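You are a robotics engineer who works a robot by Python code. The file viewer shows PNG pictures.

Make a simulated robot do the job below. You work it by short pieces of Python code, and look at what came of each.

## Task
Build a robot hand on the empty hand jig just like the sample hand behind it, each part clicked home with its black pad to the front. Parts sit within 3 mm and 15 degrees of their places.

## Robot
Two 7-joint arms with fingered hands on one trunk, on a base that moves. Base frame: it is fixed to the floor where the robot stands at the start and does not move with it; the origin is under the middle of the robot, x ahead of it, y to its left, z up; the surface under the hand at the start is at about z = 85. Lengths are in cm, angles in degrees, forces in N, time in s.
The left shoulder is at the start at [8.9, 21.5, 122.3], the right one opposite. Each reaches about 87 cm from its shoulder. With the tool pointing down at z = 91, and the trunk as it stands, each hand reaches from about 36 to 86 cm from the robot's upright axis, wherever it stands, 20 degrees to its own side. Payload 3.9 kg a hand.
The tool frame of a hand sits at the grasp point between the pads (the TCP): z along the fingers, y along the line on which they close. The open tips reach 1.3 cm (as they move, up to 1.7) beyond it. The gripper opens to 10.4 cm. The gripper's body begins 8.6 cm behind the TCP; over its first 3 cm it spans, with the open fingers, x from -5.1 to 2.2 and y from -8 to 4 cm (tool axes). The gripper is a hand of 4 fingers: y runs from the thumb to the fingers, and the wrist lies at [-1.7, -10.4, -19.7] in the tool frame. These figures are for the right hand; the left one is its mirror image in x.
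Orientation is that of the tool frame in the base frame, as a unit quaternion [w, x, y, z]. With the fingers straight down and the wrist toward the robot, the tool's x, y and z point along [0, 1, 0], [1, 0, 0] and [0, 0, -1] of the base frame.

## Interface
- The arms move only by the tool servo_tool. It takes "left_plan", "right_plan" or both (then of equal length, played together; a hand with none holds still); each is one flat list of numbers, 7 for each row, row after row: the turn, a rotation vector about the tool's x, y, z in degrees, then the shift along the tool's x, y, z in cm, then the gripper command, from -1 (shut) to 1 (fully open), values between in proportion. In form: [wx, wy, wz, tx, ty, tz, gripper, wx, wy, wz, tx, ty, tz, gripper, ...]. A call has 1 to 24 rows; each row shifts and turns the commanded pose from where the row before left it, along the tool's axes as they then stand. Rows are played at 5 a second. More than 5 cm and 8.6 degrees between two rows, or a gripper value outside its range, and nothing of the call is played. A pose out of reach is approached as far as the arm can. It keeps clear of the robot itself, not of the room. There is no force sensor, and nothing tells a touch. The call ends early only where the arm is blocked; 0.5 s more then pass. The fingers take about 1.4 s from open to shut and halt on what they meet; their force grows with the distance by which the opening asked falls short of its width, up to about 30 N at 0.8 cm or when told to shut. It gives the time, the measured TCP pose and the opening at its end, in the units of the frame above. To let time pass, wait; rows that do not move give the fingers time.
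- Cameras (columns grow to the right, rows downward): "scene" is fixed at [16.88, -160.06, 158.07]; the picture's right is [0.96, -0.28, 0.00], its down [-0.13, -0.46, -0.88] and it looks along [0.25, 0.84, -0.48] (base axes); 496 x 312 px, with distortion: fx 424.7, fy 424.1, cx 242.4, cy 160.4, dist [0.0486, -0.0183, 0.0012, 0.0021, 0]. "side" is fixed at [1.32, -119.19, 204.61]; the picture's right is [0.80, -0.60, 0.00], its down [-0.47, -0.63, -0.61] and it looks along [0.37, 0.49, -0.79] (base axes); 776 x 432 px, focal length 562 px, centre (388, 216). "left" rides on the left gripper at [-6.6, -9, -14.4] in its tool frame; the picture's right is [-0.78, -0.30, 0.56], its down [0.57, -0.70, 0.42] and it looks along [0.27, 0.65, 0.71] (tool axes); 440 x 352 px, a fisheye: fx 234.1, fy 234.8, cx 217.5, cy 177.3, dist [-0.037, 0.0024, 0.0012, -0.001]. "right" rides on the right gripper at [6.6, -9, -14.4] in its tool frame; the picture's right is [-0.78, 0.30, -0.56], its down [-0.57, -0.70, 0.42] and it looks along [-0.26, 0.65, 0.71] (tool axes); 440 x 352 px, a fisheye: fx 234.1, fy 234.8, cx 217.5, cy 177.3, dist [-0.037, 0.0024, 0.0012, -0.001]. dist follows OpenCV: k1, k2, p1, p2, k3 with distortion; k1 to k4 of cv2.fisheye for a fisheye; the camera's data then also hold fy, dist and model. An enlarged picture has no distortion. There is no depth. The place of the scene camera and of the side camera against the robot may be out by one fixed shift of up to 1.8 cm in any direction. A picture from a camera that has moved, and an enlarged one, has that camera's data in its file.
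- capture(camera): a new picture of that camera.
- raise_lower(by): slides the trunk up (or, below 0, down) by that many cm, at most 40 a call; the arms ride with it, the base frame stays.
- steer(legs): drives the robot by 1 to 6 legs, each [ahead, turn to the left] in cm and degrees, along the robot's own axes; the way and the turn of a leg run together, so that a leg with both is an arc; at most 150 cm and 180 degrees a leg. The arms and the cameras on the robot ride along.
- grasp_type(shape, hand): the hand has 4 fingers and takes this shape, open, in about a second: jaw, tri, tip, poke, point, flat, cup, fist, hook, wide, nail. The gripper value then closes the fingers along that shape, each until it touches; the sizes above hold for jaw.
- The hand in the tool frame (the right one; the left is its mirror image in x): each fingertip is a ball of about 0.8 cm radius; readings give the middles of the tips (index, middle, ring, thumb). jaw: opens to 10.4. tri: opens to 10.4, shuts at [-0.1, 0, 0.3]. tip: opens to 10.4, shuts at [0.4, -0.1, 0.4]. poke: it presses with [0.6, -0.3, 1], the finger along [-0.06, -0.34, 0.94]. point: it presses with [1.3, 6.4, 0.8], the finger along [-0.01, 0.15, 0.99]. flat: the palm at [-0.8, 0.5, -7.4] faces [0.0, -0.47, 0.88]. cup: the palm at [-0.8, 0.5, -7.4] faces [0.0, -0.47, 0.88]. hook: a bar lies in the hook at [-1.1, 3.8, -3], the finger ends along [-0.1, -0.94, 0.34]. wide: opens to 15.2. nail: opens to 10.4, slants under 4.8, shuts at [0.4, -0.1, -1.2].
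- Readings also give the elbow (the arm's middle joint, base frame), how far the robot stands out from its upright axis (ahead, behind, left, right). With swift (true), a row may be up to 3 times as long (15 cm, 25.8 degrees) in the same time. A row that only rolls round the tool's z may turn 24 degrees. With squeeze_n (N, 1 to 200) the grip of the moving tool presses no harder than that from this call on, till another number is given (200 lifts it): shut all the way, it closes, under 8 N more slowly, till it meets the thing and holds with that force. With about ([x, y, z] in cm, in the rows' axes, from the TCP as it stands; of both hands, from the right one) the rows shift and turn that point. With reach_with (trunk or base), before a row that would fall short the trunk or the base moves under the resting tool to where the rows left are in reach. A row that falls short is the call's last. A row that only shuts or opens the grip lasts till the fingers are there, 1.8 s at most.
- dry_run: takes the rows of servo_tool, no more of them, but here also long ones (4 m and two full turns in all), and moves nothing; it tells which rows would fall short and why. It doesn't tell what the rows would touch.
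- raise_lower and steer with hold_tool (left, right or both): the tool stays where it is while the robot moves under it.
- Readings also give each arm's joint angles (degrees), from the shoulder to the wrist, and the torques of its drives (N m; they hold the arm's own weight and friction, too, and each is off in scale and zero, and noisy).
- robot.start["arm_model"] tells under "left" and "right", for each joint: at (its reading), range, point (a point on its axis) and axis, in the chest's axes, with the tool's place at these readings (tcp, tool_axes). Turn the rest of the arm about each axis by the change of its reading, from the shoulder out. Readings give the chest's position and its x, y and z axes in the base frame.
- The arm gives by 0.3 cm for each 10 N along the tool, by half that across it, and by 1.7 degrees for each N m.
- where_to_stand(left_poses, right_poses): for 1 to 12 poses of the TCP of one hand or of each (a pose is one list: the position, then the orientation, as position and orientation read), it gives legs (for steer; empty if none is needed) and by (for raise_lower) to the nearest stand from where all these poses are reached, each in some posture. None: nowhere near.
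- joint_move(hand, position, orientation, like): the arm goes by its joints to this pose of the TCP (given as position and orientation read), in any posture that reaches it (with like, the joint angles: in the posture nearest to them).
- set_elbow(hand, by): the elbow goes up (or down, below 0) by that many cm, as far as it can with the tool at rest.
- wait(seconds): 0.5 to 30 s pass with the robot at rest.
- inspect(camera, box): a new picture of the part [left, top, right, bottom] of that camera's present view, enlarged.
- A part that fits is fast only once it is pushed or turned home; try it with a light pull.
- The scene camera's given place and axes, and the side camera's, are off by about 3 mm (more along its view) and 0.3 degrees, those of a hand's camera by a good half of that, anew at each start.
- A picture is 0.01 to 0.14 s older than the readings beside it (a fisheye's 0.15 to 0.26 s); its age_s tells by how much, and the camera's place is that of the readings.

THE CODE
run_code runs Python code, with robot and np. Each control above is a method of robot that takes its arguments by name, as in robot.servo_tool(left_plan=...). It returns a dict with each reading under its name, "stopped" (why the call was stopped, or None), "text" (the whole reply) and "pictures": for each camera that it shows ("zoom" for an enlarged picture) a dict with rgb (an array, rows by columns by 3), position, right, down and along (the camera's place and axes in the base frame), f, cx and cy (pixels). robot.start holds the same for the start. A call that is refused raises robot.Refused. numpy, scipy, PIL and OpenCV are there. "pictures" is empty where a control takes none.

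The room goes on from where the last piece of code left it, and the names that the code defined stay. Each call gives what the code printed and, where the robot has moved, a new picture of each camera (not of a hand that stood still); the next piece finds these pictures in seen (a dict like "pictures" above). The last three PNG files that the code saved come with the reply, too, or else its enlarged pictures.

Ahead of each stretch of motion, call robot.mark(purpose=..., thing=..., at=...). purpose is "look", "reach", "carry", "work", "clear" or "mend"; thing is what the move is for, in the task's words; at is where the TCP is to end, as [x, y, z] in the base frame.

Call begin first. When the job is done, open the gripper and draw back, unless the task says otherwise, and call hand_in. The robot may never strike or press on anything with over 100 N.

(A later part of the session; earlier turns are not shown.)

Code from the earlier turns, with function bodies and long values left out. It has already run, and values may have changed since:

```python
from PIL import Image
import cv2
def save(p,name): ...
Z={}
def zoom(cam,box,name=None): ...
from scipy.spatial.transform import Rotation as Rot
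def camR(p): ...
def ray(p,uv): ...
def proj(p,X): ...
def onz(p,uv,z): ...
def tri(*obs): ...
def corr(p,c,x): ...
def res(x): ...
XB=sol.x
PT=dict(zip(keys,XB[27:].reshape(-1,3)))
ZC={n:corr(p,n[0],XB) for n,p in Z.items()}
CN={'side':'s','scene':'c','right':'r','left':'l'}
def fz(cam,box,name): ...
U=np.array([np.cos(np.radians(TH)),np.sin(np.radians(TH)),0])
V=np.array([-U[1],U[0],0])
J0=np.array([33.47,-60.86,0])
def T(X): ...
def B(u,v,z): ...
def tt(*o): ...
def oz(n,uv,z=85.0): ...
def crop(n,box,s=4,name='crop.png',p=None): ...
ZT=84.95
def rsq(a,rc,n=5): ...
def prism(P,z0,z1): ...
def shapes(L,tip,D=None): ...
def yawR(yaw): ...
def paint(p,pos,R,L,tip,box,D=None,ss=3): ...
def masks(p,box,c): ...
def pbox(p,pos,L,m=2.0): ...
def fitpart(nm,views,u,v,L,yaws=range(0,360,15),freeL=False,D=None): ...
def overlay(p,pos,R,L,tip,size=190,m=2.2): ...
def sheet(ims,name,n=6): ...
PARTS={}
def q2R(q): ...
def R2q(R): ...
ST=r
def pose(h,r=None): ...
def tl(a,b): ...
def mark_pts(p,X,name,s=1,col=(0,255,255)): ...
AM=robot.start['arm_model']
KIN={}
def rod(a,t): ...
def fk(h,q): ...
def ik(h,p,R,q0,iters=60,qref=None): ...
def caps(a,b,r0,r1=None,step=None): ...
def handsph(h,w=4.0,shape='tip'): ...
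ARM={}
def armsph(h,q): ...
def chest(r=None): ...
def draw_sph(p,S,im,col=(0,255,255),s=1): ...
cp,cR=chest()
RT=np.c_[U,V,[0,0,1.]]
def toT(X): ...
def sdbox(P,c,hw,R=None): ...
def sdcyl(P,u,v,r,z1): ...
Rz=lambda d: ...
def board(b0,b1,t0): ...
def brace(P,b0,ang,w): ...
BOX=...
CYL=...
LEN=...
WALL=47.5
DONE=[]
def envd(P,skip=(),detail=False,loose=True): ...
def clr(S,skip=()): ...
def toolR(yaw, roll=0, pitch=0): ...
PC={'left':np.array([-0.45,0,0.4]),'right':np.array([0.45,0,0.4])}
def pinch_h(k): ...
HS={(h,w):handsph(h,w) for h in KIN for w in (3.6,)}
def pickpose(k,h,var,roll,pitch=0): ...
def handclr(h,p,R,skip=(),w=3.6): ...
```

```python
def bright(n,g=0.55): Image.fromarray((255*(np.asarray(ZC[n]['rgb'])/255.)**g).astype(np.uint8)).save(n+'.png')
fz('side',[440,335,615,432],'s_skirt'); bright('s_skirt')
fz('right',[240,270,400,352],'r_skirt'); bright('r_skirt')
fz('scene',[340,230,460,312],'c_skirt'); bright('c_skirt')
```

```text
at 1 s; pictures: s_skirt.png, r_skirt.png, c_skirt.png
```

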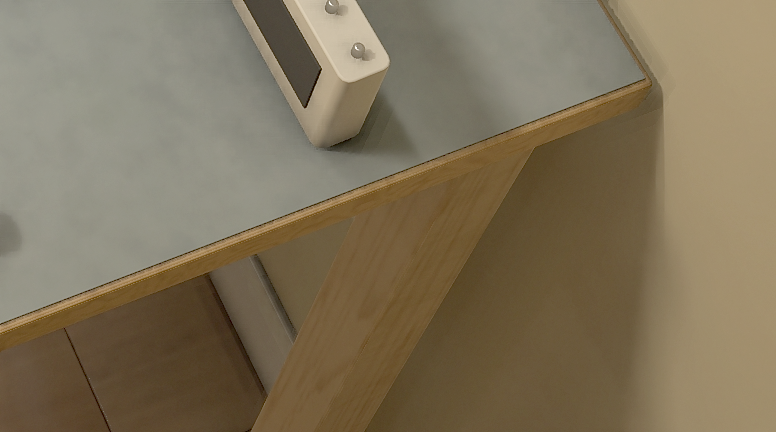

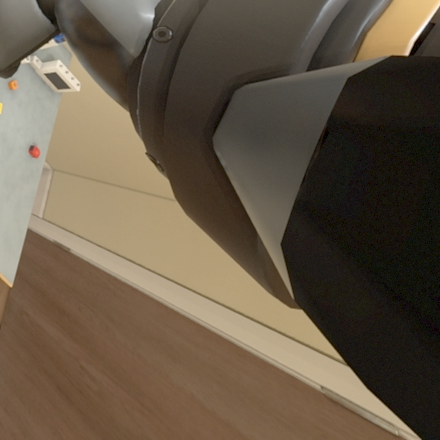

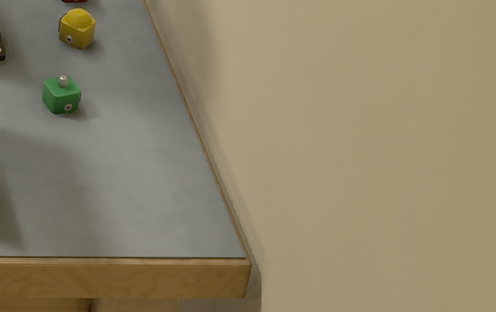

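```python
print('skirt bottom',oz('s_skirt',(209,276),0),oz('s_skirt',(267,396),0))
for h in (8,10,12): print('top',h,oz('s_skirt',(251,258),h),oz('s_skirt',(257,256),h))
print('corner',oz('s_skirt',(652,80),84.9),oz('c_skirt',(250,260),84.9))
for uu in (47.5,48,48.5,49,50):
    print(uu,proj(ZC['s_skirt'],[B(uu,-31,85)]),proj(ZC['c_skirt'],[B(uu,-31,85)]))
print(tt(('s_skirt',(662,90)),('c_skirt',(261,272))))
print('leg',[oz('s_skirt',uv,z) for uv,z in[((535,147),80),((535,147),75)]])
```

```text
skirt bottom [46.39 -8.05  0.  ] [ 46.34 -18.5    0.  ]
top 8 [ 47.85 -10.17   8.  ] [ 48.37 -10.2    8.  ]
top 10 [ 47.22 -10.74  10.  ] [ 47.74 -10.76  10.  ]
top 12 [ 46.59 -11.3   12.  ] [ 47.11 -11.33  12.  ]
corner [ 47.11 -30.79  84.9 ] [ 47.09 -30.91  84.9 ]
47.5 [[661.46  80.05]] [[257.73 259.88]]
48 [[669.9   76.82]] [[266.27 259.92]]
48.5 [[678.33  73.6 ]] [[274.81 259.96]]
49 [[686.75  70.38]] [[283.36 260.01]]
50 [[703.55  63.95]] [[300.44 260.09]]
(array([ 47.7 , -31.23,  84.23]), array([0.06, 0.06]))
leg [array([ 41.85, -30.43,  80.  ]), array([ 44.08, -29.01,  75.  ])]
at 1 s; pictures: none, as the robot has not moved
```

```python
WALL=47.7
import time,os
print(os.cpu_count())
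for h in KIN:
    for w in (2.2,2.6,3.0): HS[(h,w)]=handsph(h,w)
gone={'gk':['palm0'],'rm':['gk','gl'],'yt':['gk','rm','ym','gl'],'ym':['gl','rm'],'gl':[],'bl':[],'yl':['bl'],'gm':['yl','bl'],'bt':['bl','yl','gm'],'ol':[],'rk':[],'yk':[],'bm':['rk','ot'],'ot':[],'ok':[],'bk':[],'gt':['ot']}
for k in gone:
    for h in KIN:
        s=''
        for var in range(4):
            pm=5 if LEN[k]<2 else 10
            o=[(handclr(h,*pickpose(k,h,var,ro,pi),skip=[k,'table','palm0']+gone[k],w=3.0),ro,pi) for ro in range(-40,41,5) for pi in(-pm,0,pm)]
            b=max(o,key=lambda x:min(x[0][0],2.0)-0.012*abs(x[1])-0.04*abs(x[2]))
            s+=' | v%d y%4d r%3d p%3d %4.1f %-6s'%(var,(PARTS[k]['yaw']+90*var+180)%360-180,b[1],b[2],b[0][0],b[0][1])
        print(k,h[0],s)
```

```text
2
gk l  | v0 y  14 r 15 p  0  2.0 sample | v1 y 104 r-10 p -5  1.0 sample | v2 y-165 r 40 p  5 -0.9 wall   | v3 y -75 r-20 p -5 -0.7 wall  
gk r  | v0 y  14 r 15 p  0  2.5 sample | v1 y 104 r -5 p  0  1.6 sjig   | v2 y-165 r 25 p  5 -1.1 wall   | v3 y -75 r-15 p -5  0.4 wall  
rm l  | v0 y   0 r-40 p  0  0.5 ym     | v1 y  89 r-10 p-10 -0.4 sample | v2 y 179 r  0 p 10 -5.3 wall   | v3 y -90 r  5 p  0  0.2 yt    
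rm r  | v0 y   0 r-30 p 10  0.3 wall   | v1 y  89 r -5 p-10  0.2 yt     | v2 y 179 r  0 p 10 -5.3 wall   | v3 y -90 r 10 p  0  0.4 yt    
yt l  | v0 y 138 r-35 p  0 -0.3 sample | v1 y-131 r 30 p  0  1.1 sample | v2 y -41 r-25 p  0 -1.2 wall   | v3 y  48 r 20 p -5  1.6 wall  
yt r  | v0 y 138 r-35 p  0  0.9 sample | v1 y-131 r 25 p  0 -1.1 wall   | v2 y -41 r-25 p  0  0.8 wall   | v3 y  48 r -5 p -5  0.3 sample
ym l  | v0 y 151 r-40 p 10  0.1 wall   | v1 y-118 r 25 p  0  2.0 wall   | v2 y -28 r 15 p-10  1.4 wall   | v3 y  61 r 10 p  0  0.3 sample
ym r  | v0 y 151 r-40 p 10  0.3 wall   | v1 y-118 r 35 p  0  2.5 wall   | v2 y -28 r  0 p  0  0.7 wall   | v3 y  61 r-10 p 10 -0.1 sample
gl l  | v0 y   0 r-40 p 10  0.8 ym     | v1 y  90 r 10 p 10  0.2 sample | v2 y-180 r 10 p 10 -0.1 wall   | v3 y -90 r -5 p  0  1.9 ym    
gl r  | v0 y   0 r-40 p 10  1.1 ym     | v1 y  90 r 15 p  0 -0.8 sample | v2 y-180 r  0 p 10 -0.2 wall   | v3 y -90 r  0 p-10  0.8 sthumb
bl l  | v0 y-157 r 20 p 10  2.3 yl     | v1 y -67 r  0 p  0  1.6 yl     | v2 y  22 r 30 p  0  1.8 bt     | v3 y 112 r-20 p  0  2.0 brace1
bl r  | v0 y-157 r 15 p 10  1.9 yl     | v1 y -67 r -5 p  0  1.8 yl     | v2 y  22 r 15 p  0  1.8 board1 | v3 y 112 r-30 p  0  2.1 yl    
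yl l  | v0 y -27 r-15 p  0  1.9 board1 | v1 y  62 r  0 p  0  1.2 gm     | v2 y 152 r-25 p 10  2.1 gm     | v3 y-117 r 10 p  0  1.2 gm    
yl r  | v0 y -27 r-30 p  0  2.1 gm     | v1 y  62 r  0 p  0  0.8 gm     | v2 y 152 r-25 p 10  2.5 gm     | v3 y-117 r 15 p  0  0.7 gm    
gm l  | v0 y -11 r-20 p  0  2.4 board1 | v1 y  78 r  0 p  0  4.0 wall   | v2 y 168 r-35 p 10  0.9 wall   | v3 y-101 r  5 p  0  3.3 wall  
gm r  | v0 y -11 r-30 p  0  2.0 board1 | v1 y  78 r  0 p  0  4.2 wall   | v2 y 168 r-40 p 10  0.8 wall   | v3 y-101 r 10 p  0  3.0 wall  
bt l  | v0 y  40 r-10 p  0  1.8 wall   | v1 y 130 r-35 p  5  1.6 wall   | v2 y-139 r 40 p  5  2.1 wall   | v3 y -49 r 20 p  0  1.0 brace1
bt r  | v0 y  40 r-20 p  0  1.1 brace1 | v1 y 130 r-35 p  0  2.3 wall   | v2 y-139 r 40 p  5  1.0 wall   | v3 y -49 r  5 p  0  2.1 wall  
ol l  | v0 y  89 r-20 p  0  3.2 wall   | v1 y 179 r  0 p 10 -5.5 wall   | v2 y -90 r 40 p 10  1.0 board2 | v3 y   0 r  0 p-10  1.2 wall  
ol r  | v0 y  89 r-20 p  0  2.3 wall   | v1 y 179 r  0 p 10 -5.5 wall   | v2 y -90 r 20 p 10  0.5 board2 | v3 y   0 r  0 p-10  1.2 wall  
rk l  | v0 y-157 r 40 p -5 -0.0 w4     | v1 y -67 r  5 p  0  1.9 w4     | v2 y  22 r-20 p  0  0.5 w4     | v3 y 112 r 10 p  5  0.2 w4    
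rk r  | v0 y-157 r 35 p  0  0.2 w4     | v1 y -67 r-30 p  0  0.7 board2 | v2 y  22 r-25 p  0  0.3 w4     | v3 y 112 r  0 p  0  2.3 o1    
yk l  | v0 y -13 r 40 p  5  1.0 posts  | v1 y  76 r  5 p  0  2.9 posts  | v2 y 166 r  0 p -5  1.9 pbase  | v3 y-103 r  0 p  0  2.7 posts 
yk r  | v0 y -13 r 35 p -5 -0.1 posts  | v1 y  76 r  0 p  0  2.7 o2     | v2 y 166 r  0 p -5  1.8 pbase  | v3 y-103 r  0 p  0  2.4 posts 
bm l  | v0 y  79 r 25 p  0  1.8 w2     | v1 y 169 r-10 p  0  0.8 board2 | v2 y-100 r  5 p  0  2.0 board2 | v3 y -10 r  5 p  0  0.9 board2
bm r  | v0 y  79 r-10 p  0  1.8 board2 | v1 y 169 r-10 p  0  0.5 board2 | v2 y-100 r  0 p  0  1.1 w2     | v3 y -10 r  0 p  0  0.9 board2
ot l  | v0 y-129 r  0 p  0 -1.8 gB     | v1 y -39 r 10 p  0  0.5 gA     | v2 y  50 r  0 p  0 -1.8 gB     | v3 y 140 r-10 p  0  0.3 gA    
ot r  | v0 y-129 r  0 p  0 -1.5 gB     | v1 y -39 r  0 p  0  0.7 gA     | v2 y  50 r  0 p  0 -1.4 gB     | v3 y 140 r-10 p  0  0.8 gA    
ok l  | v0 y -30 r 35 p  0  2.3 t1     | v1 y  59 r-15 p  0  1.9 t1     | v2 y 149 r-20 p  0  2.4 yp     | v3 y-120 r  0 p -5 -1.0 sample
ok r  | v0 y -30 r  5 p  0  2.2 board1 | v1 y  59 r-40 p -5  1.9 t1     | v2 y 149 r-10 p  0  2.0 t1     | v3 y-120 r -5 p  5 -1.5 board1
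bk l  | v0 y 140 r-35 p  0  2.1 rl     | v1 y-129 r  0 p  0  4.5 board1 | v2 y -39 r 20 p  0  2.1 rl     | v3 y  50 r 15 p  0  2.0 rl    
bk r  | v0 y 140 r-40 p  0  2.0 rl     | v1 y-129 r -5 p  5  2.1 rl     | v2 y -39 r 10 p  0  2.0 rl     | v3 y  50 r  0 p  0  3.1 board1
gt l  | v0 y-167 r  0 p  0  3.0 rp     | v1 y -77 r  5 p  0  2.1 w1     | v2 y  12 r  5 p  0  2.2 w1     | v3 y 102 r  5 p -5  1.9 rp    
gt r  | v0 y-167 r-10 p  0  2.0 rp     | v1 y -77 r  0 p  0  2.2 w1     | v2 y  12 r  0 p  0  2.5 gA     | v3 y 102 r  0 p  0  2.1 w1
at 1 s; pictures: none, as the robot has not moved
```

```python
def bfk(h,Q):
    k=KIN[h]; N=len(Q); R=np.tile(np.eye(3),(N,1,1)); t=np.zeros((N,3)); Fs=[]; P=np.zeros((N,7,3)); A=np.zeros((N,7,3))
    for i in range(7):
        a=k['ax'][i]; K=np.array([[0,-a[2],a[1]],[a[2],0,-a[0]],[-a[1],a[0],0]]); th=np.radians(Q[:,i]-k['at'][i])[:,None,None]
        P[:,i]=R@k['pt'][i]+t; A[:,i]=R@a
        Ri=np.eye(3)+np.sin(th)*K+(1-np.cos(th))*(K@K); R=R@Ri; t=P[:,i]-R@k['pt'][i]; Fs.append((R,t))
    return R@k['tcp']+t,R@k['R'],P,A,Fs
rng=np.random.default_rng(0)
TAB={}
for h in KIN:
    r_=KIN[h]['rng']; Q=rng.uniform(r_[:,0]+5,r_[:,1]-5,(150000,7)); p,R,_,_,_=bfk(h,Q)
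    w=p+R@np.array([1.7 if h=='left' else -1.7,-10.4,-19.7])
    from scipy.spatial import cKDTree
    TAB[h]=(Q,cKDTree(np.c_[w,12*R[:,:,1],12*R[:,:,2]]))
def bik(h,p,R,n=48,iters=25,Q=None,marg=4):
    k=KIN[h]; lo=k['rng'][:,0]+marg; hi=k['rng'][:,1]-marg
    if Q is None:
        w=p+R@np.array([1.7 if h=='left' else -1.7,-10.4,-19.7]); Q=TAB[h][0][TAB[h][1].query(np.r_[w,12*R[:,1],12*R[:,2]],n)[1]].copy()
    for it in range(iters):
        pc,Rc,P,A,_=bfk(h,Q); e=np.c_[p-pc,20*Rot.from_matrix(R@Rc.transpose(0,2,1)).as_rotvec()]
        n_=np.linalg.norm(e,axis=1)
        if n_.max()<0.03: break
        e=e*np.minimum(1,12/np.maximum(n_,1e-9))[:,None]
        J=np.concatenate([np.cross(A,pc[:,None]-P),20*A],2).transpose(0,2,1); w=np.ones((len(Q),1,7))
        for _ in range(2):
            Jw=J*w; dq=(Jw.transpose(0,2,1)@np.linalg.solve(Jw@Jw.transpose(0,2,1)+np.eye(6),e[...,None]))[...,0]
            w[:,0][((Q<=lo+1e-6)&(dq<0))|((Q>=hi-1e-6)&(dq>0))]=0
        Q=np.clip(Q+np.degrees(dq),lo,hi)
    return Q[n_<0.05]
def stand(u,v,psi,z): return np.array([u,v,z],float),Rz(psi)
def armclr(h,Q,st,skip=(),hand=False,w=3.0):
    # clearance of the arm links (and the hand) to the room and to the robot's own body
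    c,Rc=st; p,R,P,A,Fs=bfk(h,Q); N=len(Q)
    Ss=[(np.einsum('nij,sj->nsi',Fs[i][0],S[:,:3])+Fs[i][1][:,None],S[:,3]) for i,S in ARM[h][1:]]
    H=HS[(h,w)] if (h,w) in HS else handsph(h,w); Hc=np.einsum('nij,sj->nsi',R,H[:,:3])+p[:,None]
    X=np.concatenate([s[0] for s in Ss]+([Hc] if hand else []),1); r=np.concatenate([s[1] for s in Ss]+([H[:,3]] if hand else []))
    D=envd((X@Rc.T+c).reshape(-1,3),skip); ks=list(D); M=np.array([(D[k].reshape(N,-1)-r).min(1) for k in ks])
    X=np.concatenate([s[0] for s in Ss[1:]]+[Hc[:,::3]],1); r=np.concatenate([s[1] for s in Ss[1:]]+[H[::3,3]]); Y=X.reshape(-1,3)
    sd=np.min([sdbox(Y,np.array([3,0,-6.]),np.array([9,12.5,14.])),sdbox(Y,np.array([-12,0,-30.]),np.array([6.5,7,45.])),sdbox(Y,np.array([5,0,26.]),np.array([11,12,16.]))],0).reshape(N,-1)-r
    return M.min(0),[ks[i] for i in M.argmin(0)],sd.min(1)
def jm(h,Q): r_=KIN[h]['rng']; return np.minimum(Q-r_[:,0],r_[:,1]-Q).min(-1)
def best(h,p,R,st,skip=(),n=48,all_=False):
    c,Rc=st; Q=bik(h,Rc.T@(p-c),Rc.T@R,n)
    if len(Q)==0: return None
    e,nm,s=armclr(h,Q,st,skip); sc=np.minimum(np.minimum(e,4),np.minimum(s,6)-1)+np.minimum(jm(h,Q),20)*0.02
    if all_: return Q,e,nm,s,sc
    i=sc.argmax(); return sc[i],Q[i],e[i],nm[i],s[i]
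Z0=88.5+7.9
COLV=dict(o=7.1,r=3.72,y=1.24,g=-1.24,b=-3.72)
def seat_z(k):
    seq='klt' if k[0]=='o' else 'klmt'; return (Z0-5.8 if k[0]=='o' else Z0)+sum(LEN[k[0]+s] for s in seq[:seq.index(k[1])])
def placepose(k,h,var,roll,pitch=0):
    R=toolR(180+90*var,roll,pitch); return np.array([0,COLV[k[0]],seat_z(k)+pinch_h(k)])-R@PC[h],R
OPT=[('ok',2,-20,0),('gk',0,15,0),('rk',1,5,0),('rk',2,-20,0),('yk',1,5,0),('yk',2,0,-5),('yk',3,0,0),('bk',2,10,0),('ol',0,-20,0),('ol',2,40,10),('rl',2,0,0),('rl',0,0,0),('yl',0,-15,0),('yl',1,0,0),('yl',3,10,0),
 ('gl',3,-5,0),('bl',1,0,0),('bl',2,30,0),('rm',3,5,0),('ym',2,15,-10),('ym',1,25,0),('gm',0,-20,0),('gm',3,5,0),('bm',2,5,0),('ot',1,10,0),('rt',2,0,0),('yt',3,20,0),('yt',1,30,0),('gt',2,5,0),('gt',0,0,0),('bt',0,-10,0),('bt',2,40,0)]
STs=[(-19,v,-90,142) for v in(10,25,40,55,70)]+[(-16,v,-60,142) for v in(10,25,40,55)]+[(-12,v,-30,142) for v in(-5,10,25,40)]
t0=time.time()
print('            ',' '.join('%3d/%3d  '%(s[1],s[2]) for s in STs))
for k,var,ro,pi in OPT:
    s=''
    for S_ in STs:
        a=best('left',*pickpose(k,'left',var,ro,pi),stand(*S_),skip=('palm0',),n=32); b=best('left',*placepose(k,'left',var,ro,pi),stand(*S_),n=32)
        s+=' %4s/%-4s'%('%.1f'%a[0] if a else '-','%.0f'%b[0] if b else '-')
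    print('%s v%d r%3d  '%(k,var,ro),s)
print(time.time()-t0)
```

```text
10/-90    25/-90    40/-90    55/-90    70/-90    10/-60    25/-60    40/-60    55/-60    -5/-30    10/-30    25/-30    40/-30  
ok v2 r-20     4.4/-4    4.4/4       -/4       -/4       -/4     4.4/-2      -/4       -/4       -/4     4.4/2       -/-1      -/4       -/4   
gk v0 r 15     4.4/4     4.4/4       -/4       -/4       -/-     4.4/4       -/4       -/4       -/4     4.4/3       -/4       -/4       -/4   
rk v1 r  5       -/2       -/3       -/4     4.4/4     4.4/4       -/1       -/2     4.4/4     4.4/4       -/4       -/-1    4.4/1     4.4/4   
rk v2 r-20       -/-2      -/1     2.3/4     2.4/4     2.5/4       -/-1    2.3/2     2.4/4     2.4/4       -/1       -/-3    2.3/1     2.3/4   
yk v1 r  5       -/3       -/3     4.4/4     4.4/4     4.4/4       -/-0    4.4/4     3.4/4     4.2/4       -/4     4.4/-1    4.4/2     4.1/4   
yk v2 r  0       -/0       -/4     4.4/4     4.4/4     4.4/-       -/0       -/4     4.4/4     4.4/-       -/-4      -/-1    4.4/3     4.4/-   
yk v3 r  0       -/4       -/4       -/4     4.2/4     4.3/-       -/4       -/4     4.3/4     4.3/-       -/-1      -/2       -/4     4.2/-   
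bk v2 r 10    -0.1/-0    4.2/4     4.4/4     4.4/4     4.4/-     0.6/1     4.4/4     4.4/4     4.4/-     4.4/-2    1.2/-1    4.4/-     4.4/-   
ol v0 r-20     3.7/4     4.0/4     3.6/4     3.6/4     4.1/-     3.6/4     3.7/4     3.6/4     3.7/-     3.8/4     3.7/4     3.6/4     3.7/-   
ol v2 r 40       -/4     2.9/4     3.0/4     2.6/4     2.8/-     3.0/4     3.0/4     2.7/4     3.0/-     2.6/3     2.9/4     3.0/4     3.0/-   
rl v2 r  0     2.4/-4    4.4/2     4.4/4     4.4/4     4.4/4     3.3/-4    4.4/2     4.4/4     4.4/4     4.4/-4    3.7/-4    4.4/-2    4.3/-   
rl v0 r  0     4.4/4     4.3/4     4.4/4     4.4/4     4.4/4     4.4/4     4.4/4     4.4/4     4.4/4     4.4/1     4.4/4     4.4/4     4.4/4   
yl v0 r-15     1.8/4     1.8/4     2.0/4     2.2/4     2.2/-     1.8/4     2.1/4     2.2/4     2.3/-     1.8/3     2.3/4     2.3/4     2.3/-   
yl v1 r  0     1.8/2     1.4/2     1.5/4     1.5/4     1.6/4     1.5/-1    1.5/3     1.5/4     1.5/4     1.5/3     1.5/-     1.5/2     1.5/4   
yl v3 r 10     1.7/4     2.2/4     2.5/4     2.4/4     2.4/-     1.8/4     2.4/4     2.3/4     2.2/-     1.9/-4    2.4/4     2.5/4     2.2/-   
gl v3 r -5     2.7/4     3.0/4     3.1/4     3.1/4       -/-     3.1/4     3.0/4     3.0/4       -/-     3.0/-4    3.0/1     3.1/4     2.8/-   
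bl v1 r  0     3.5/3     3.3/4     4.1/4     4.2/4     4.4/4     4.1/-     4.1/4     4.4/4     4.4/4     4.2/-0    3.9/-2    4.3/4     4.2/4   
bl v2 r 30     2.2/4     2.2/4     2.2/4     2.3/4       -/-     2.2/4     2.2/4     2.2/4    -0.1/-     2.2/-2    2.2/1     2.2/-     2.3/-   
rm v3 r  5     1.3/2     1.3/4     1.4/4       -/4       -/-     1.4/4     1.4/4     1.2/4       -/-     1.4/-7    1.4/1     1.4/4       -/-   
ym v2 r 15     1.6/-5    1.3/4     0.9/4     1.7/4       -/-     0.7/-5    0.6/4     2.1/4       -/-    -1.9/-8    0.7/-5    1.9/-       -/-   
ym v1 r 25     2.2/-5    2.1/-4    2.4/4     2.4/4       -/4     2.2/-7    2.0/-1    2.3/4       -/4     2.3/-1    2.4/-7    2.3/-5      -/4   
gm v0 r-20     1.6/4     2.8/4     2.8/4     3.0/4     3.0/-     2.4/4     2.6/4     3.0/4     3.0/-     2.6/3     3.0/4     3.1/4     3.0/-   
gm v3 r  5       -/4     2.9/4     3.5/4     3.5/4     3.3/-     3.1/4     3.5/4     3.6/4     3.3/-     2.6/-4    3.6/3     3.7/4     3.3/-   
bm v2 r  5       -/-4      -/4     4.4/4     4.4/4     4.4/-       -/-3    4.4/4     4.4/4     4.4/-       -/-6      -/-6    4.4/4     4.4/-   
ot v1 r 10       -/1     4.4/2     4.4/4     4.4/4     4.4/4     4.4/1     4.4/0     4.4/4     4.4/4       -/4     4.4/-0    4.4/0     4.4/4   
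rt v2 r  0     4.4/-8    4.4/1     4.4/4       -/4       -/4     4.4/-9    4.4/2       -/4       -/4     4.4/-7    4.4/-8      -/-2      -/-   
yt v3 r 20     4.4/4     2.3/4       -/4       -/4       -/-     4.0/4       -/4       -/4       -/-     2.4/-2      -/4       -/4       -/-   
yt v1 r 30     1.7/-7    1.7/-4    1.7/4       -/4       -/4     1.8/-8    1.8/-2      -/4       -/4     1.8/-2    1.7/-8    1.6/-6      -/4   
gt v2 r  5       -/-7    4.4/4     4.4/4     4.4/4     4.4/-     4.4/-5    4.4/4     4.3/4     4.4/-     4.4/-9    4.4/-9    4.4/4     4.4/-   
gt v0 r  0       -/-     4.4/4     4.4/4     4.4/4     4.4/-     4.4/4     4.4/4     4.4/4     4.4/4       -/0     4.4/4     4.4/4     4.4/4   
bt v0 r-10     2.6/4     2.5/4     2.5/4     2.5/4    -0.1/-     2.2/4     2.5/4     2.5/4     2.5/-     2.3/3     2.4/4     2.5/4     2.5/-   
bt v2 r 40     0.6/4     0.5/4     1.1/4     1.2/-     1.1/-     0.6/4     1.1/4     1.2/-     1.3/-     0.6/-5    0.8/2     1.3/-     1.3/-   
35.905211210250854
at 1 s; pictures: none, as the robot has not moved
```

```python
print('left furniture',oz('scene',(18,210),0),oz('scene',(3,135),75),'bin',oz('scene',(141,150),0))
print('jig top',tt(('s_jig',(244.5,176)),('c_jig',(215,104))))
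HS[('left',5.0)]=handsph('left',5.0,'jaw')
for v0 in (20,23,26,30):
    st=stand(-19,v0,-90,142)
    a=best('left',np.array([30.5,-23.2,90.9]),toolR(1.4),st,skip=('palm0',)); b=best('left',np.array([0,0,94.5]),toolR(0),st)
    print(v0,a,b)
    for o in [('ok',2,-20,0),('gk',0,15,0)]:
        print('   ',o,best('left',*pickpose(o[0],'left',*o[1:]),st,skip=('palm0',)),best('left',*placepose(o[0],'left',*o[1:]),st))
p=robot.capture(camera='left')['pictures']['left']; pt,Rt=pose('left')
print(Rt.T@(p['position']-pt),camR(p)@Rt)
p=robot.start['pictures']['left']; pt,Rt=pose('left',robot.start)
print(Rt.T@(p['position']-pt),camR(p)@Rt)
```

```text
left furniture [-132.36  122.51    0.  ] [-97.59  75.05  75.  ] bin [-72.85 206.06   0.  ]
jig top (array([-0.  , -0.03, 88.33]), array([0.01, 0.01]))
20 (np.float64(4.4), array([  23.83,   71.1 ,  -55.65,   82.65, -141.14,   73.67,  -56.91]), np.float64(8.40471087528051), 'sample', np.float64(30.67317130881031)) (np.float64(4.4), array([  66.97,   35.78, -119.21,  119.3 , -121.21,   90.59,   21.71]), np.float64(13.41024628834694), 'brace1', np.float64(5.28302983672796))
    ('ok', 2, -20, 0) (np.float64(4.4), array([  52.71,   58.63, -103.77,   69.95,  131.32,  -66.84, -115.55]), np.float64(9.352592420779107), 'sample', np.float64(28.695503561537983)) (np.float64(4.241877794816333), array([  55.06,   14.21, -131.5 ,  115.13, -134.83,  102.91,   57.01]), np.float64(15.97159573763771), 'brace1', np.float64(5.0329772699417825))
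    ('gk', 0, 15, 0) (np.float64(4.4), array([  52.79,    0.27,  119.55,   53.94, -115.84,  -45.1 ,   72.92]), np.float64(4.769294824629109), 'sample', np.float64(14.213813737687772)) (np.float64(4.297437908985615), array([-11.08,  92.98, -58.  , 129.13, -71.93,   6.2 ,  74.6 ]), np.float64(4.053047463520589), 'brace1', np.float64(13.745625626272833))
23 (np.float64(4.4), array([  27.1 ,   67.13,  -55.21,   76.44, -141.3 ,   74.05,  -60.4 ]), np.float64(8.122394816145526), 'sample', np.float64(29.773843877940706)) (np.float64(4.4), array([  68.79,   37.87, -117.76,  116.96, -119.78,   89.42,   16.61]), np.float64(13.211086443620086), 'brace1', np.float64(7.315705185471953))
    ('ok', 2, -20, 0) (np.float64(4.4), array([  52.91,   53.57, -101.92,   60.75,  132.28,  -71.44, -117.31]), np.float64(7.787874139168981), 'brace1', np.float64(27.62503738698733)) (np.float64(4.279739612767517), array([  62.62,   12.29, -133.01,  114.56, -129.43,   96.57,   57.05]), np.float64(18.95373132100192), 'brace1', np.float64(6.917133112164825))
    ('gk', 0, 15, 0) (np.float64(4.4), array([  52.03,    3.41,  117.63,   45.88, -118.68,  -49.03,   77.75]), np.float64(4.826062776047027), 'sample', np.float64(15.09640126298143)) (np.float64(4.368732931677294), array([ -45.39,    9.05,    7.68,  125.56, -123.39,   81.49,   65.8 ]), np.float64(4.760561548389076), 'board1', np.float64(7.780659944380471))
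26 (np.float64(4.4), array([  71.62,   59.  , -126.77,   65.28, -104.32,   51.4 ,  -48.36]), np.float64(9.646253066330708), 'sample', np.float64(28.812293556271257)) (np.float64(4.4), array([  70.28,   39.5 , -116.34,  114.13, -118.39,   88.39,   11.56]), np.float64(13.451328225179068), 'brace1', np.float64(9.698650164793815))
    ('ok', 2, -20, 0) (np.float64(4.4), array([  52.75,   46.99,  -99.64,   48.7 ,  132.62,  -76.98, -119.88]), np.float64(7.125287156809934), 'brace1', np.float64(25.98083836323602)) (np.float64(4.348815461799543), array([  63.27,   18.48, -129.56,  114.92, -132.05,   96.99,   50.41]), np.float64(17.255112081729845), 'brace1', np.float64(7.860997316557959))
    ('gk', 0, 15, 0) (np.float64(4.4), array([ 38.84,   7.35,  76.66,  33.93, -83.1 , -64.4 ,  81.21]), np.float64(4.868009446888471), 'sample', np.float64(15.376352856089948)) (np.float64(4.4), array([ -38.89,    9.76,    7.75,  122.7 , -124.43,   83.03,   69.15]), np.float64(4.649416644616202), 'board1', np.float64(8.018901066663458))
30 (np.float64(4.4), array([  68.35,   54.62, -121.45,   54.28, -100.61,   53.02,  -56.53]), np.float64(9.308243342951313), 'brace1', np.float64(28.160907184226453)) (np.float64(4.4), array([  71.88,   40.9 , -114.58,  109.63, -116.56,   87.16,    4.97]), np.float64(13.87376540208049), 'brace1', np.float64(13.175376249639093))
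    ('ok', 2, -20, 0) None (np.float64(4.4), array([-39.63,  21.94, -51.34, 113.21, -53.43, -89.27, 149.75]), np.float64(11.645530814616812), 'board1', np.float64(6.218619764014893))
    ('gk', 0, 15, 0) (np.float64(4.384208040257363), array([  56.84,   42.97, -127.79,   40.02,  100.25,  -59.27,  118.41]), np.float64(4.182143691809875), 'sample', np.float64(25.26691058084297)) (np.float64(4.4), array([ -30.53,   10.56,    7.82,  118.14, -125.58,   84.65,   72.64]), np.float64(4.554531140780598), 'board1', np.float64(9.222911782900889))
[ -6.78  -9.06 -14.29] [[-0.78 -0.29  0.56]
 [ 0.57 -0.7   0.42]
 [ 0.27  0.65  0.71]]
[ -6.78  -9.07 -14.29] [[-0.78 -0.29  0.56]
 [ 0.57 -0.7   0.42]
 [ 0.27  0.65  0.71]]
at 1 s; pictures: none, as the robot has not moved
```

```python
robot.mark(purpose='reach',thing='palm',at=[float(x) for x in B(30.5,-23.2,90.9)])
r=robot.raise_lower(by=21); ST=r
r=robot.steer(legs=[[44.0,-106.6],[4,0]]); ST=r
print(r['text'])
def cur_stand(r=None):
    cp,cR=chest(r); return toT(cp),RT.T@cR
c,Rc=cur_stand(); print(c,np.degrees(np.arctan2(Rc[1,0],Rc[0,0])))
p=robot.capture(camera='left')['pictures']['left']; pt,Rt=pose('left')
print(Rt.T@(p['position']-pt),camR(p)@Rt)
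```

```text
t: 10.0
left_position: [-2.39, -84.05, 140.26]
left_orientation: [-0.002, 0.99, -0.143, 0.002]
left_gripper_width: 9.82
left_shape: tip
left_fingertips: [[-1.11, 5.73, 0.32], [1.09, -0.31, -4.59], [3.02, -0.69, -5.41], [-0.02, -6.01, 0.08]]
left_joint angles: [109.2, 37.5, -69.4, 82.4, -102.5, 89.1, -111.9]
left_joint torques: [15.63, 4.91, 8.38, -2.76, 0.18, -0.27, 0.1]
left_elbow: [36.13, -75.07, 155.42]
right_position: [-34.7, -57.84, 139.5]
right_orientation: [-0.001, 0.99, -0.142, 0.002]
right_gripper_width: 10.38
right_shape: jaw
right_fingertips: [[1.15, 5.99, 0.29], [-1.1, 6.04, 0.37], [-3.49, 6.04, 0.02], [-0.06, -6.01, 0.18]]
right_joint angles: [-24.9, 72.9, 64.6, 127.3, 90.3, -95.2, 17.5]
right_joint torques: [4.68, 10.81, 7.26, -0.41, -0.66, 0.46, 0.08]
right_elbow: [-26.98, -21.33, 135.52]
trunk travel left (down, up): [-86.0, 8.0]
robot x, y, heading: [21.42, -34.23, -106.4]
stands out: [61.3, 23.5, 31.8, 56.7]
chest position: [21.38, -34.82, 140.64]
chest axes: [[-0.2823, -0.9593, -0.0042], [0.9593, -0.2823, 0.0013], [-0.0025, -0.0037, 1.0]]
cut short: leg 1
[-19.03  21.5  140.64] -89.79778885364041
[ -6.51  -8.8  -14.37] [[-0.78 -0.3   0.56]
 [ 0.57 -0.7   0.43]
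 [ 0.26  0.65  0.71]]
at 10 s; pictures: scene, right, left, side
```

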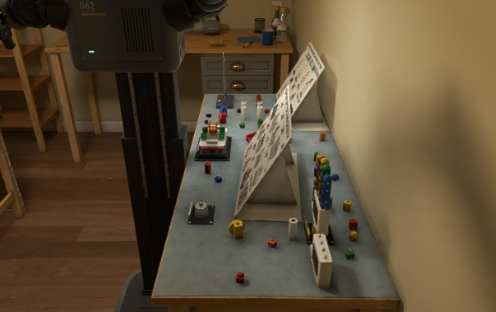

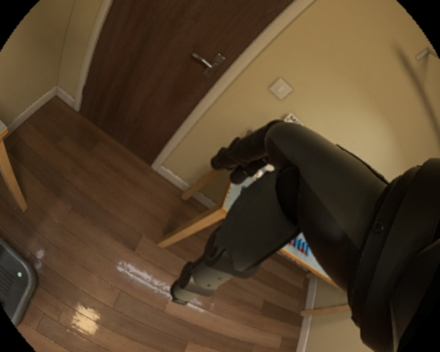

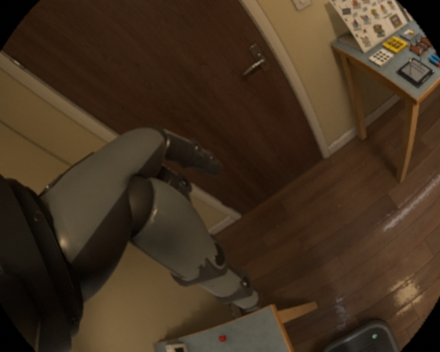

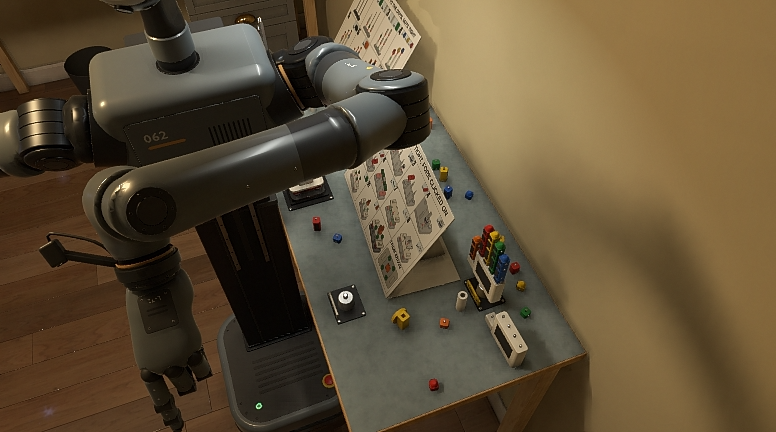

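```python
print(r['stopped'])
fz('scene',[120,100,220,200],'c_mast'); bright('c_mast')
fz('side',[200,170,380,350],'s_mast'); bright('s_mast')
```

```text
None
at 10 s; pictures: c_mast.png, s_mast.png
```

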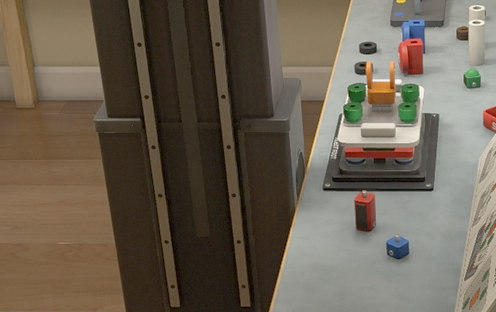

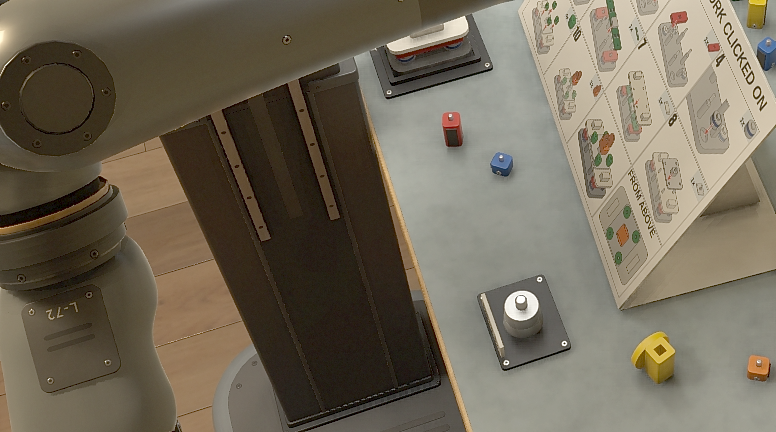

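```python
print('collar corner',tt(('c_mast',(290,120)),('s_mast',(357,68))))
def onv(n,uv,v):
    o,d=ray(ZC[n] if isinstance(n,str) else n,uv); o=toT(o); d=d@RT; return o+d*(v-o[1])/d[1]
for v in (27,29,31): print(v,onv('c_mast',(95,122),v),onv('c_mast',(290,120),v),onv('c_mast',(294,200),v),onv('s_mast',(372,135),v),onv('s_mast',(424,300),v))
print('edge',oz('c_mast',(295,207)),oz('c_mast',(351,0)),oz('c_mast',(269,312)),oz('s_mast',(398,225)),oz('s_mast',(468,430)))
print(proj(ZC['s_mast'],[PT['jig_pin'],PT['rl'],PT['bk']]))
```

```text
collar corner (array([-8.27, 28.96, 95.51]), array([0.01, 0.01]))
27 [-28.88  27.    96.19] [-7.96 27.   96.45] [-8.2  27.   86.67] [-8.53 27.   86.42] [-7.14 27.   49.91]
29 [-29.54  29.    95.22] [-8.29 29.   95.49] [-8.53 29.   85.56] [-8.42 29.   83.88] [-7.   29.   46.58]
31 [-30.2   31.    94.26] [-8.62 31.   94.53] [-8.87 31.   84.44] [-8.31 31.   81.34] [-6.86 31.   43.25]
edge [-8.38 28.39 85.  ] [-8.04 93.78 85.  ] [-8.25  7.47 85.  ] [-8.78 15.6  85.  ] [-8.43 -9.14 85.  ]
[[520.69 299.06]
 [450.47 115.64]
 [501.41 156.88]]
at 10 s; pictures: none, as the robot has not moved
```

```python
fz('side',[245,170,325,242],'s_mast2'); bright('s_mast2',0.5)
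fz('scene',[155,130,205,182],'c_mast2'); bright('c_mast2',0.5)
print(proj(ZC['s_mast2'],[B(-8.2,29,85),B(-8.2,20,85),B(-8.2,10,85)]),proj(ZC['c_mast2'],[B(-8.2,29,85),B(-8.2,40,85),B(-8.2,20,85)]))
print(Z['s_mid']['cx'],[oz('s_mid',uv) for uv in[(0,128),(50,290),(96,430)]],[oz('c_mid',uv) for uv in[(32,0),(0,152)]])
```

```text
[[379.21 320.66]
 [430.23 477.44]
 [491.4  665.42]] [[283.81 213.16]
 [306.14 126.58]
 [263.25 292.85]]
649.0 [array([-8.13, 33.38, 85.  ]), array([-8.25, 23.82, 85.  ]), array([-8.23, 16.06, 85.  ])] [array([-8.57, 45.16, 85.  ]), array([-8.12, 25.66, 85.  ])]
at 10 s; pictures: s_mast2.png, c_mast2.png
```

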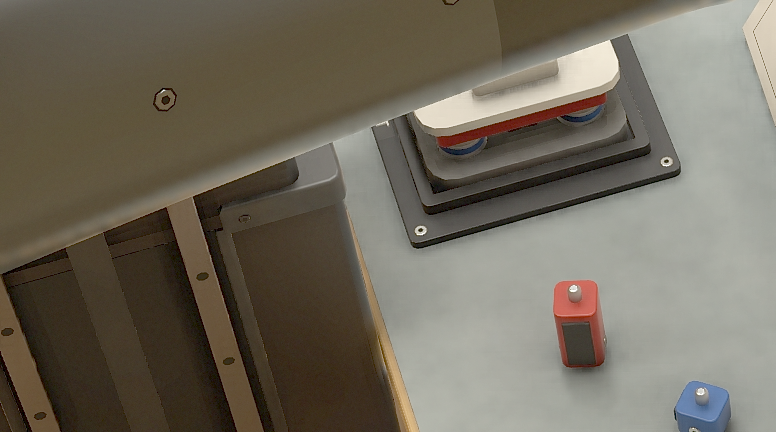

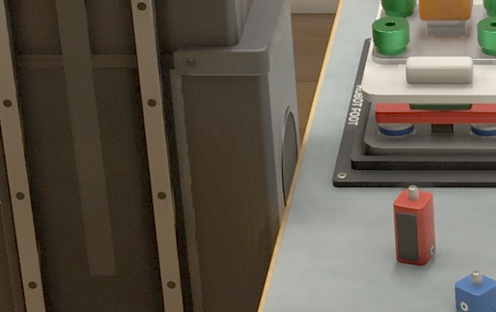

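```python
robot.mark(purpose='mend',thing='stand clear of the table edge',at=[float(x) for x in ST['left_position']])
r=robot.steer(legs=[[0,8]]); ST=r
print(r['text'])
c,Rc=cur_stand(); print(c,np.degrees(np.arctan2(Rc[1,0],Rc[0,0])))
p=robot.capture(camera='left')['pictures']['left']; pt,Rt=pose('left')
print(Rt.T@(p['position']-pt),camR(p)@Rt)
fz('scene',[155,130,205,182],'c_mast2'); bright('c_mast2',0.5)
```

```text
t: 11.6
left_position: [5.2, -86.57, 140.41]
left_orientation: [0.0, 0.997, -0.073, -0.002]
left_gripper_width: 9.82
left_shape: tip
left_fingertips: [[-1.11, 5.73, 0.32], [1.09, -0.31, -4.59], [3.02, -0.69, -5.41], [-0.02, -6.01, 0.08]]
left_joint angles: [109.1, 37.5, -69.4, 82.3, -102.5, 89.1, -111.9]
left_joint torques: [15.2, 5.16, 8.37, -2.5, 0.08, -0.52, 0.19]
left_elbow: [42.01, -72.8, 155.23]
right_position: [-30.28, -65.1, 139.64]
right_orientation: [0.0, 0.997, -0.074, -0.001]
right_gripper_width: 10.38
right_shape: jaw
right_fingertips: [[1.15, 5.99, 0.29], [-1.1, 6.04, 0.37], [-3.49, 6.04, 0.02], [-0.06, -6.01, 0.18]]
right_joint angles: [-24.9, 73.0, 64.5, 127.3, 90.2, -95.2, 17.6]
right_joint torques: [3.71, 10.8, 7.42, 0.11, -0.85, 0.5, 0.05]
right_elbow: [-28.22, -28.35, 135.39]
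trunk travel left (down, up): [-86.0, 8.0]
robot x, y, heading: [21.84, -34.33, -98.3]
stands out: [60.9, 23.5, 32.4, 56.3]
chest position: [21.99, -34.49, 140.7]
chest axes: [[-0.1463, -0.9892, -0.0004], [0.9892, -0.1463, -0.002], [0.002, -0.0007, 1.0]]
[-18.54  21.99 140.7 ] -81.81292703373661
[ -6.54  -8.98 -14.43] [[-0.77 -0.3   0.56]
 [ 0.57 -0.7   0.42]
 [ 0.27  0.65  0.71]]
at 12 s; pictures: scene, right, left, side, c_mast2.png
```

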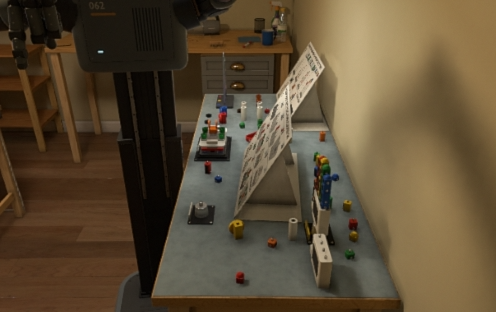

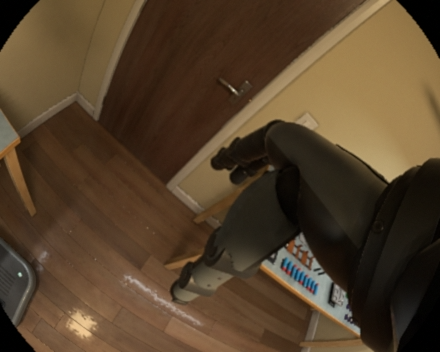

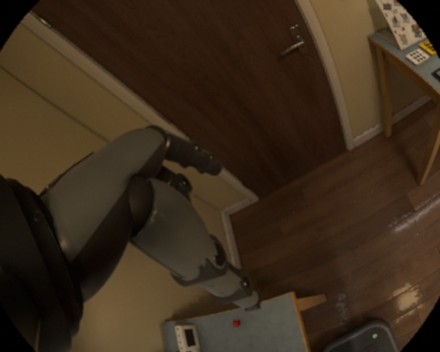

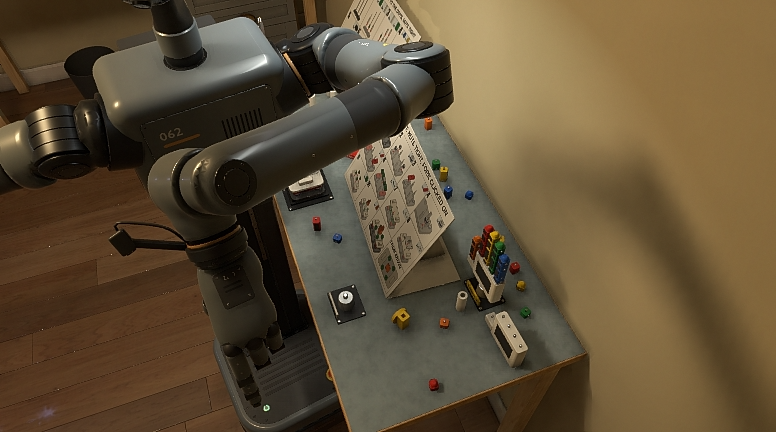

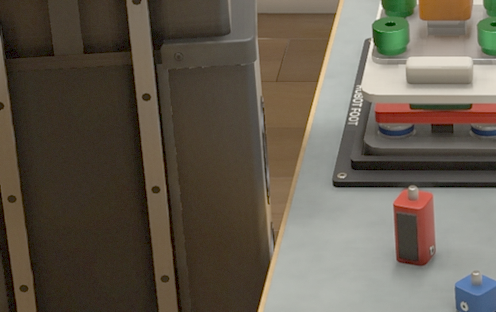

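```python
from scipy.spatial.transform import Slerp
H='left'
def armclr(h,Q,st,skip=(),hand=False,w=3.0):
    c,Rc=st; p,R,P,A,Fs=bfk(h,Q); N=len(Q)
    Ss=[(np.einsum('nij,sj->nsi',Fs[i][0],S[:,:3])+Fs[i][1][:,None],S[:,3]) for i,S in ARM[h][1:]]
    Hh=HS[(h,w)] if (h,w) in HS else handsph(h,w); Hc=np.einsum('nij,sj->nsi',R,Hh[:,:3])+p[:,None]
    X=np.concatenate([s[0] for s in Ss]+([Hc] if hand else []),1); r=np.concatenate([s[1] for s in Ss]+([Hh[:,3]] if hand else []))
    D=envd((X@Rc.T+c).reshape(-1,3),skip); ks=list(D); M=np.array([(D[k].reshape(N,-1)-r).min(1) for k in ks])
    X=np.concatenate([s[0] for s in Ss[1:]]+[Hc[:,::3]],1); r=np.concatenate([s[1] for s in Ss[1:]]+[Hh[::3,3]]); Y=X.reshape(-1,3)
    sd=np.min([sdbox(Y,np.array([3,0,-6.]),np.array([9,13,14.])),sdbox(Y,np.array([-12.5,0,-30.]),np.array([6.5,10.8,45.])),sdbox(Y,np.array([5,0,26.]),np.array([11,12,16.]))],0).reshape(N,-1)-r
    return M.min(0),[ks[i] for i in M.argmin(0)],sd.min(1)
def poseT(h=H,r=None):
    p,R=pose(h,r); return toT(p),RT.T@R
def qnow(h=H): return np.array(ST[h+'_joint angles'],float)
def gval(w): return float(np.clip(-1+2*w/10.4,-1,1))
GRIP={'left':1.0,'right':1.0}
def mkpath(wps,vmax=4.2,wmax=8.0,rad=4.0,vend=0.7,vstart=1.0,acc=1.3,slow=None):
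    # wps: list of (p,R); corners rounded; returns the pose after each row
    P=np.array([w[0] for w in wps],float); Rs=Rot.from_matrix(np.array([w[1] for w in wps]))
    seg=np.maximum(np.maximum(np.linalg.norm(np.diff(P,axis=0),axis=1),np.degrees((Rs[:-1].inv()*Rs[1:]).magnitude())*vmax/wmax),1e-3)
    s=np.r_[0,np.cumsum(seg)]; sl=Slerp(s,Rs)
    lin=lambda x: np.array([np.interp(x,s,P[:,i]) for i in range(3)])
    def at(x):
        for i in range(1,len(P)-1):
            d=min(rad,seg[i-1]/2,seg[i]/2)
            if abs(x-s[i])<d:
                t=(x-s[i]+d)/(2*d); p=(1-t)**2*lin(s[i]-d)+2*t*(1-t)*P[i]+t*t*lin(s[i]+d)
                a,b,c=sl(s[i]-d),Rs[i],sl(s[i]+d); ab=Slerp([0,1],Rot.concatenate([a,b]))(t); bc=Slerp([0,1],Rot.concatenate([b,c]))(t)
                return p,Slerp([0,1],Rot.concatenate([ab,bc]))(t).as_matrix()
        return lin(x),sl(min(x,s[-1])).as_matrix()
    for n in range(1,200):
        i=np.arange(n); v=np.minimum(np.minimum(vstart+acc*i,vend+acc*(n-1-i)),vmax)
        if v.sum()>=s[-1]-1e-9: break
    xs=np.cumsum(v)*s[-1]/v.sum()
    return [at(x) for x in xs]
def torows(p,R,path,g):
    g=np.broadcast_to(g,(len(path),)); rows=[]
    for (p1,R1),gi in zip(path,g):
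        rows.append(np.r_[np.degrees(Rot.from_matrix(R.T@R1).as_rotvec()),R.T@(p1-p),gi]); p,R=p1,R1
    return np.array(rows)
def predict(path,q=None,st=None,h=H):
    st=st or cur_stand(); c,Rc=st; q=qnow(h) if q is None else q; Q=[]; ok=True
    for p,R in path:
        q,o=ik(h,Rc.T@(p-c),Rc.T@R,q,30); ok&=o; Q.append(q)
    return np.array(Q),ok
def check(path,skip=(),w=3.0,q=None,st=None,show=True):
    Q,ok=predict(path,q,st); e,nm,s=armclr(H,Q,st or cur_stand(),skip); hc=[handclr(H,p,R,skip,w) for p,R in path]; j=int(np.argmin([x[0] for x in hc]))
    if show: print('rows',len(path),'ik',ok,'arm %.1f %s self %.1f'%(e.min(),nm[e.argmin()],s.min()),'hand %.1f %s @%d'%(hc[j][0],hc[j][1],j),'jm %.0f'%jm(H,Q).min(),'q',np.round(Q[-1]))
    return Q
def play(rows,h=H,**kw):
    global ST
    rows=np.atleast_2d(rows); n=len(rows); k=int(np.ceil(n/24)); 
    for ch in np.array_split(rows,k):
        r=robot.servo_tool(**{h+'_plan':[float(x) for x in ch.ravel()]},**kw); ST=r; GRIP[h]=float(ch[-1,6])
        if r['stopped']: print('STOPPED',r['stopped']); break
    return r
def status(h=H):
    p,R=poseT(h); y=R[:,1]
    print('t',ST['t'],'p',p,'yaw %.1f'%np.degrees(np.arctan2(y[1],y[0])),'z',R[:,2],'w',ST[h+'_gripper_width'],'q',np.round(qnow(h)),'chest z',ST['chest position'][2])
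def dry(rows,h=H):
    for ch in np.array_split(rows,int(np.ceil(len(rows)/24)))[:1]: print(robot.dry_run(**{h+'_plan':[float(x) for x in ch.ravel()]})['text'][:600])
def mk(purpose,thing,p): robot.mark(purpose=purpose,thing=thing,at=[round(float(x),1) for x in B(*p)])
pc=np.mean([T(PT[k]) for k in('p1','p2','p3','p4')],0); print(pc)
Rp=toolR(1.4); pp=np.array([pc[0],pc[1],90.7])-Rp@np.array([0.2,0,0.3])
p,R=poseT(); path=mkpath([(p,R),(pp+[-3,0,16],Rp),(pp+[0,0,6],Rp)],rad=8)
Q=check(path,('palm0',),5.0); rows=torows(p,R,path,gval(5.5)); dry(rows)
check(mkpath([(pp+[0,0,6],Rp),(pp,Rp)]),('palm0',),5.0,q=Q[-1]);
```

```text
[ 30.53 -23.18  93.44]
rows 20 ik True arm 11.6 wall self 18.2 hand 4.5 sample @19 jm 21 q [  64.   70.  -95.   83. -124.   72.  -54.]
every row is in reach
left fingertips at the last pose, as now bent (base frame): [[61.3, -94.6, 96.9], [56.0, -90.8, 101.8], [56.1, -88.8, 102.6], [50.2, -90.3, 97.1]]
rows 4 ik True arm 9.6 sample self 29.0 hand 4.5 sample @0 jm 38 q [  59.   62.  -95.   73. -126.   67.  -52.]
at 12 s; pictures: scene, side
```

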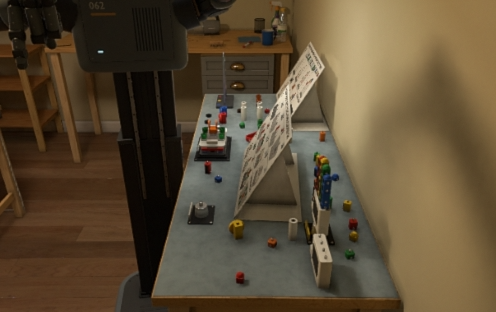

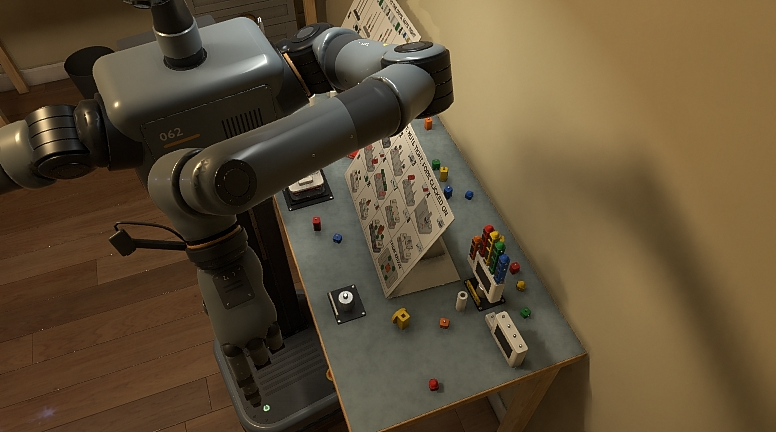

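```python
mk('reach','palm',pp)
ST=robot.grasp_type(shape='jaw',hand='left')
p,R=poseT(); path=mkpath([(p,R),(pp+[-3,0,16],Rp),(pp+[0,0,6],Rp)],rad=8)
r=play(torows(p,R,path,gval(5.5))); status(); print(r['left_fingertips'],r['left_elbow'])
p=robot.capture(camera='left')['pictures']['left']; pt,Rt=pose('left')
print(Rt.T@(p['position']-pt),camR(p)@Rt)
Z['h1']=zoom('left',[150,130,330,290],'h1')
```

```text
t 16.9 p [ 30.7  -23.3   96.98] yaw 1.5 z [ 0.  0. -1.] w 5.59 q [  64.   70.  -94.   82. -123.   72.  -55.] chest z 140.43
[[-0.99, 3.54, 0.46], [1.05, 3.43, 0.39], [3.35, 3.6, -0.05], [-0.01, -3.63, 0.28]] [62.19, -67.0, 138.86]
[ -6.75  -9.03 -14.33] [[-0.78 -0.3   0.56]
 [ 0.57 -0.7   0.42]
 [ 0.26  0.65  0.71]]
at 17 s; pictures: scene, left, side, h1.png
```

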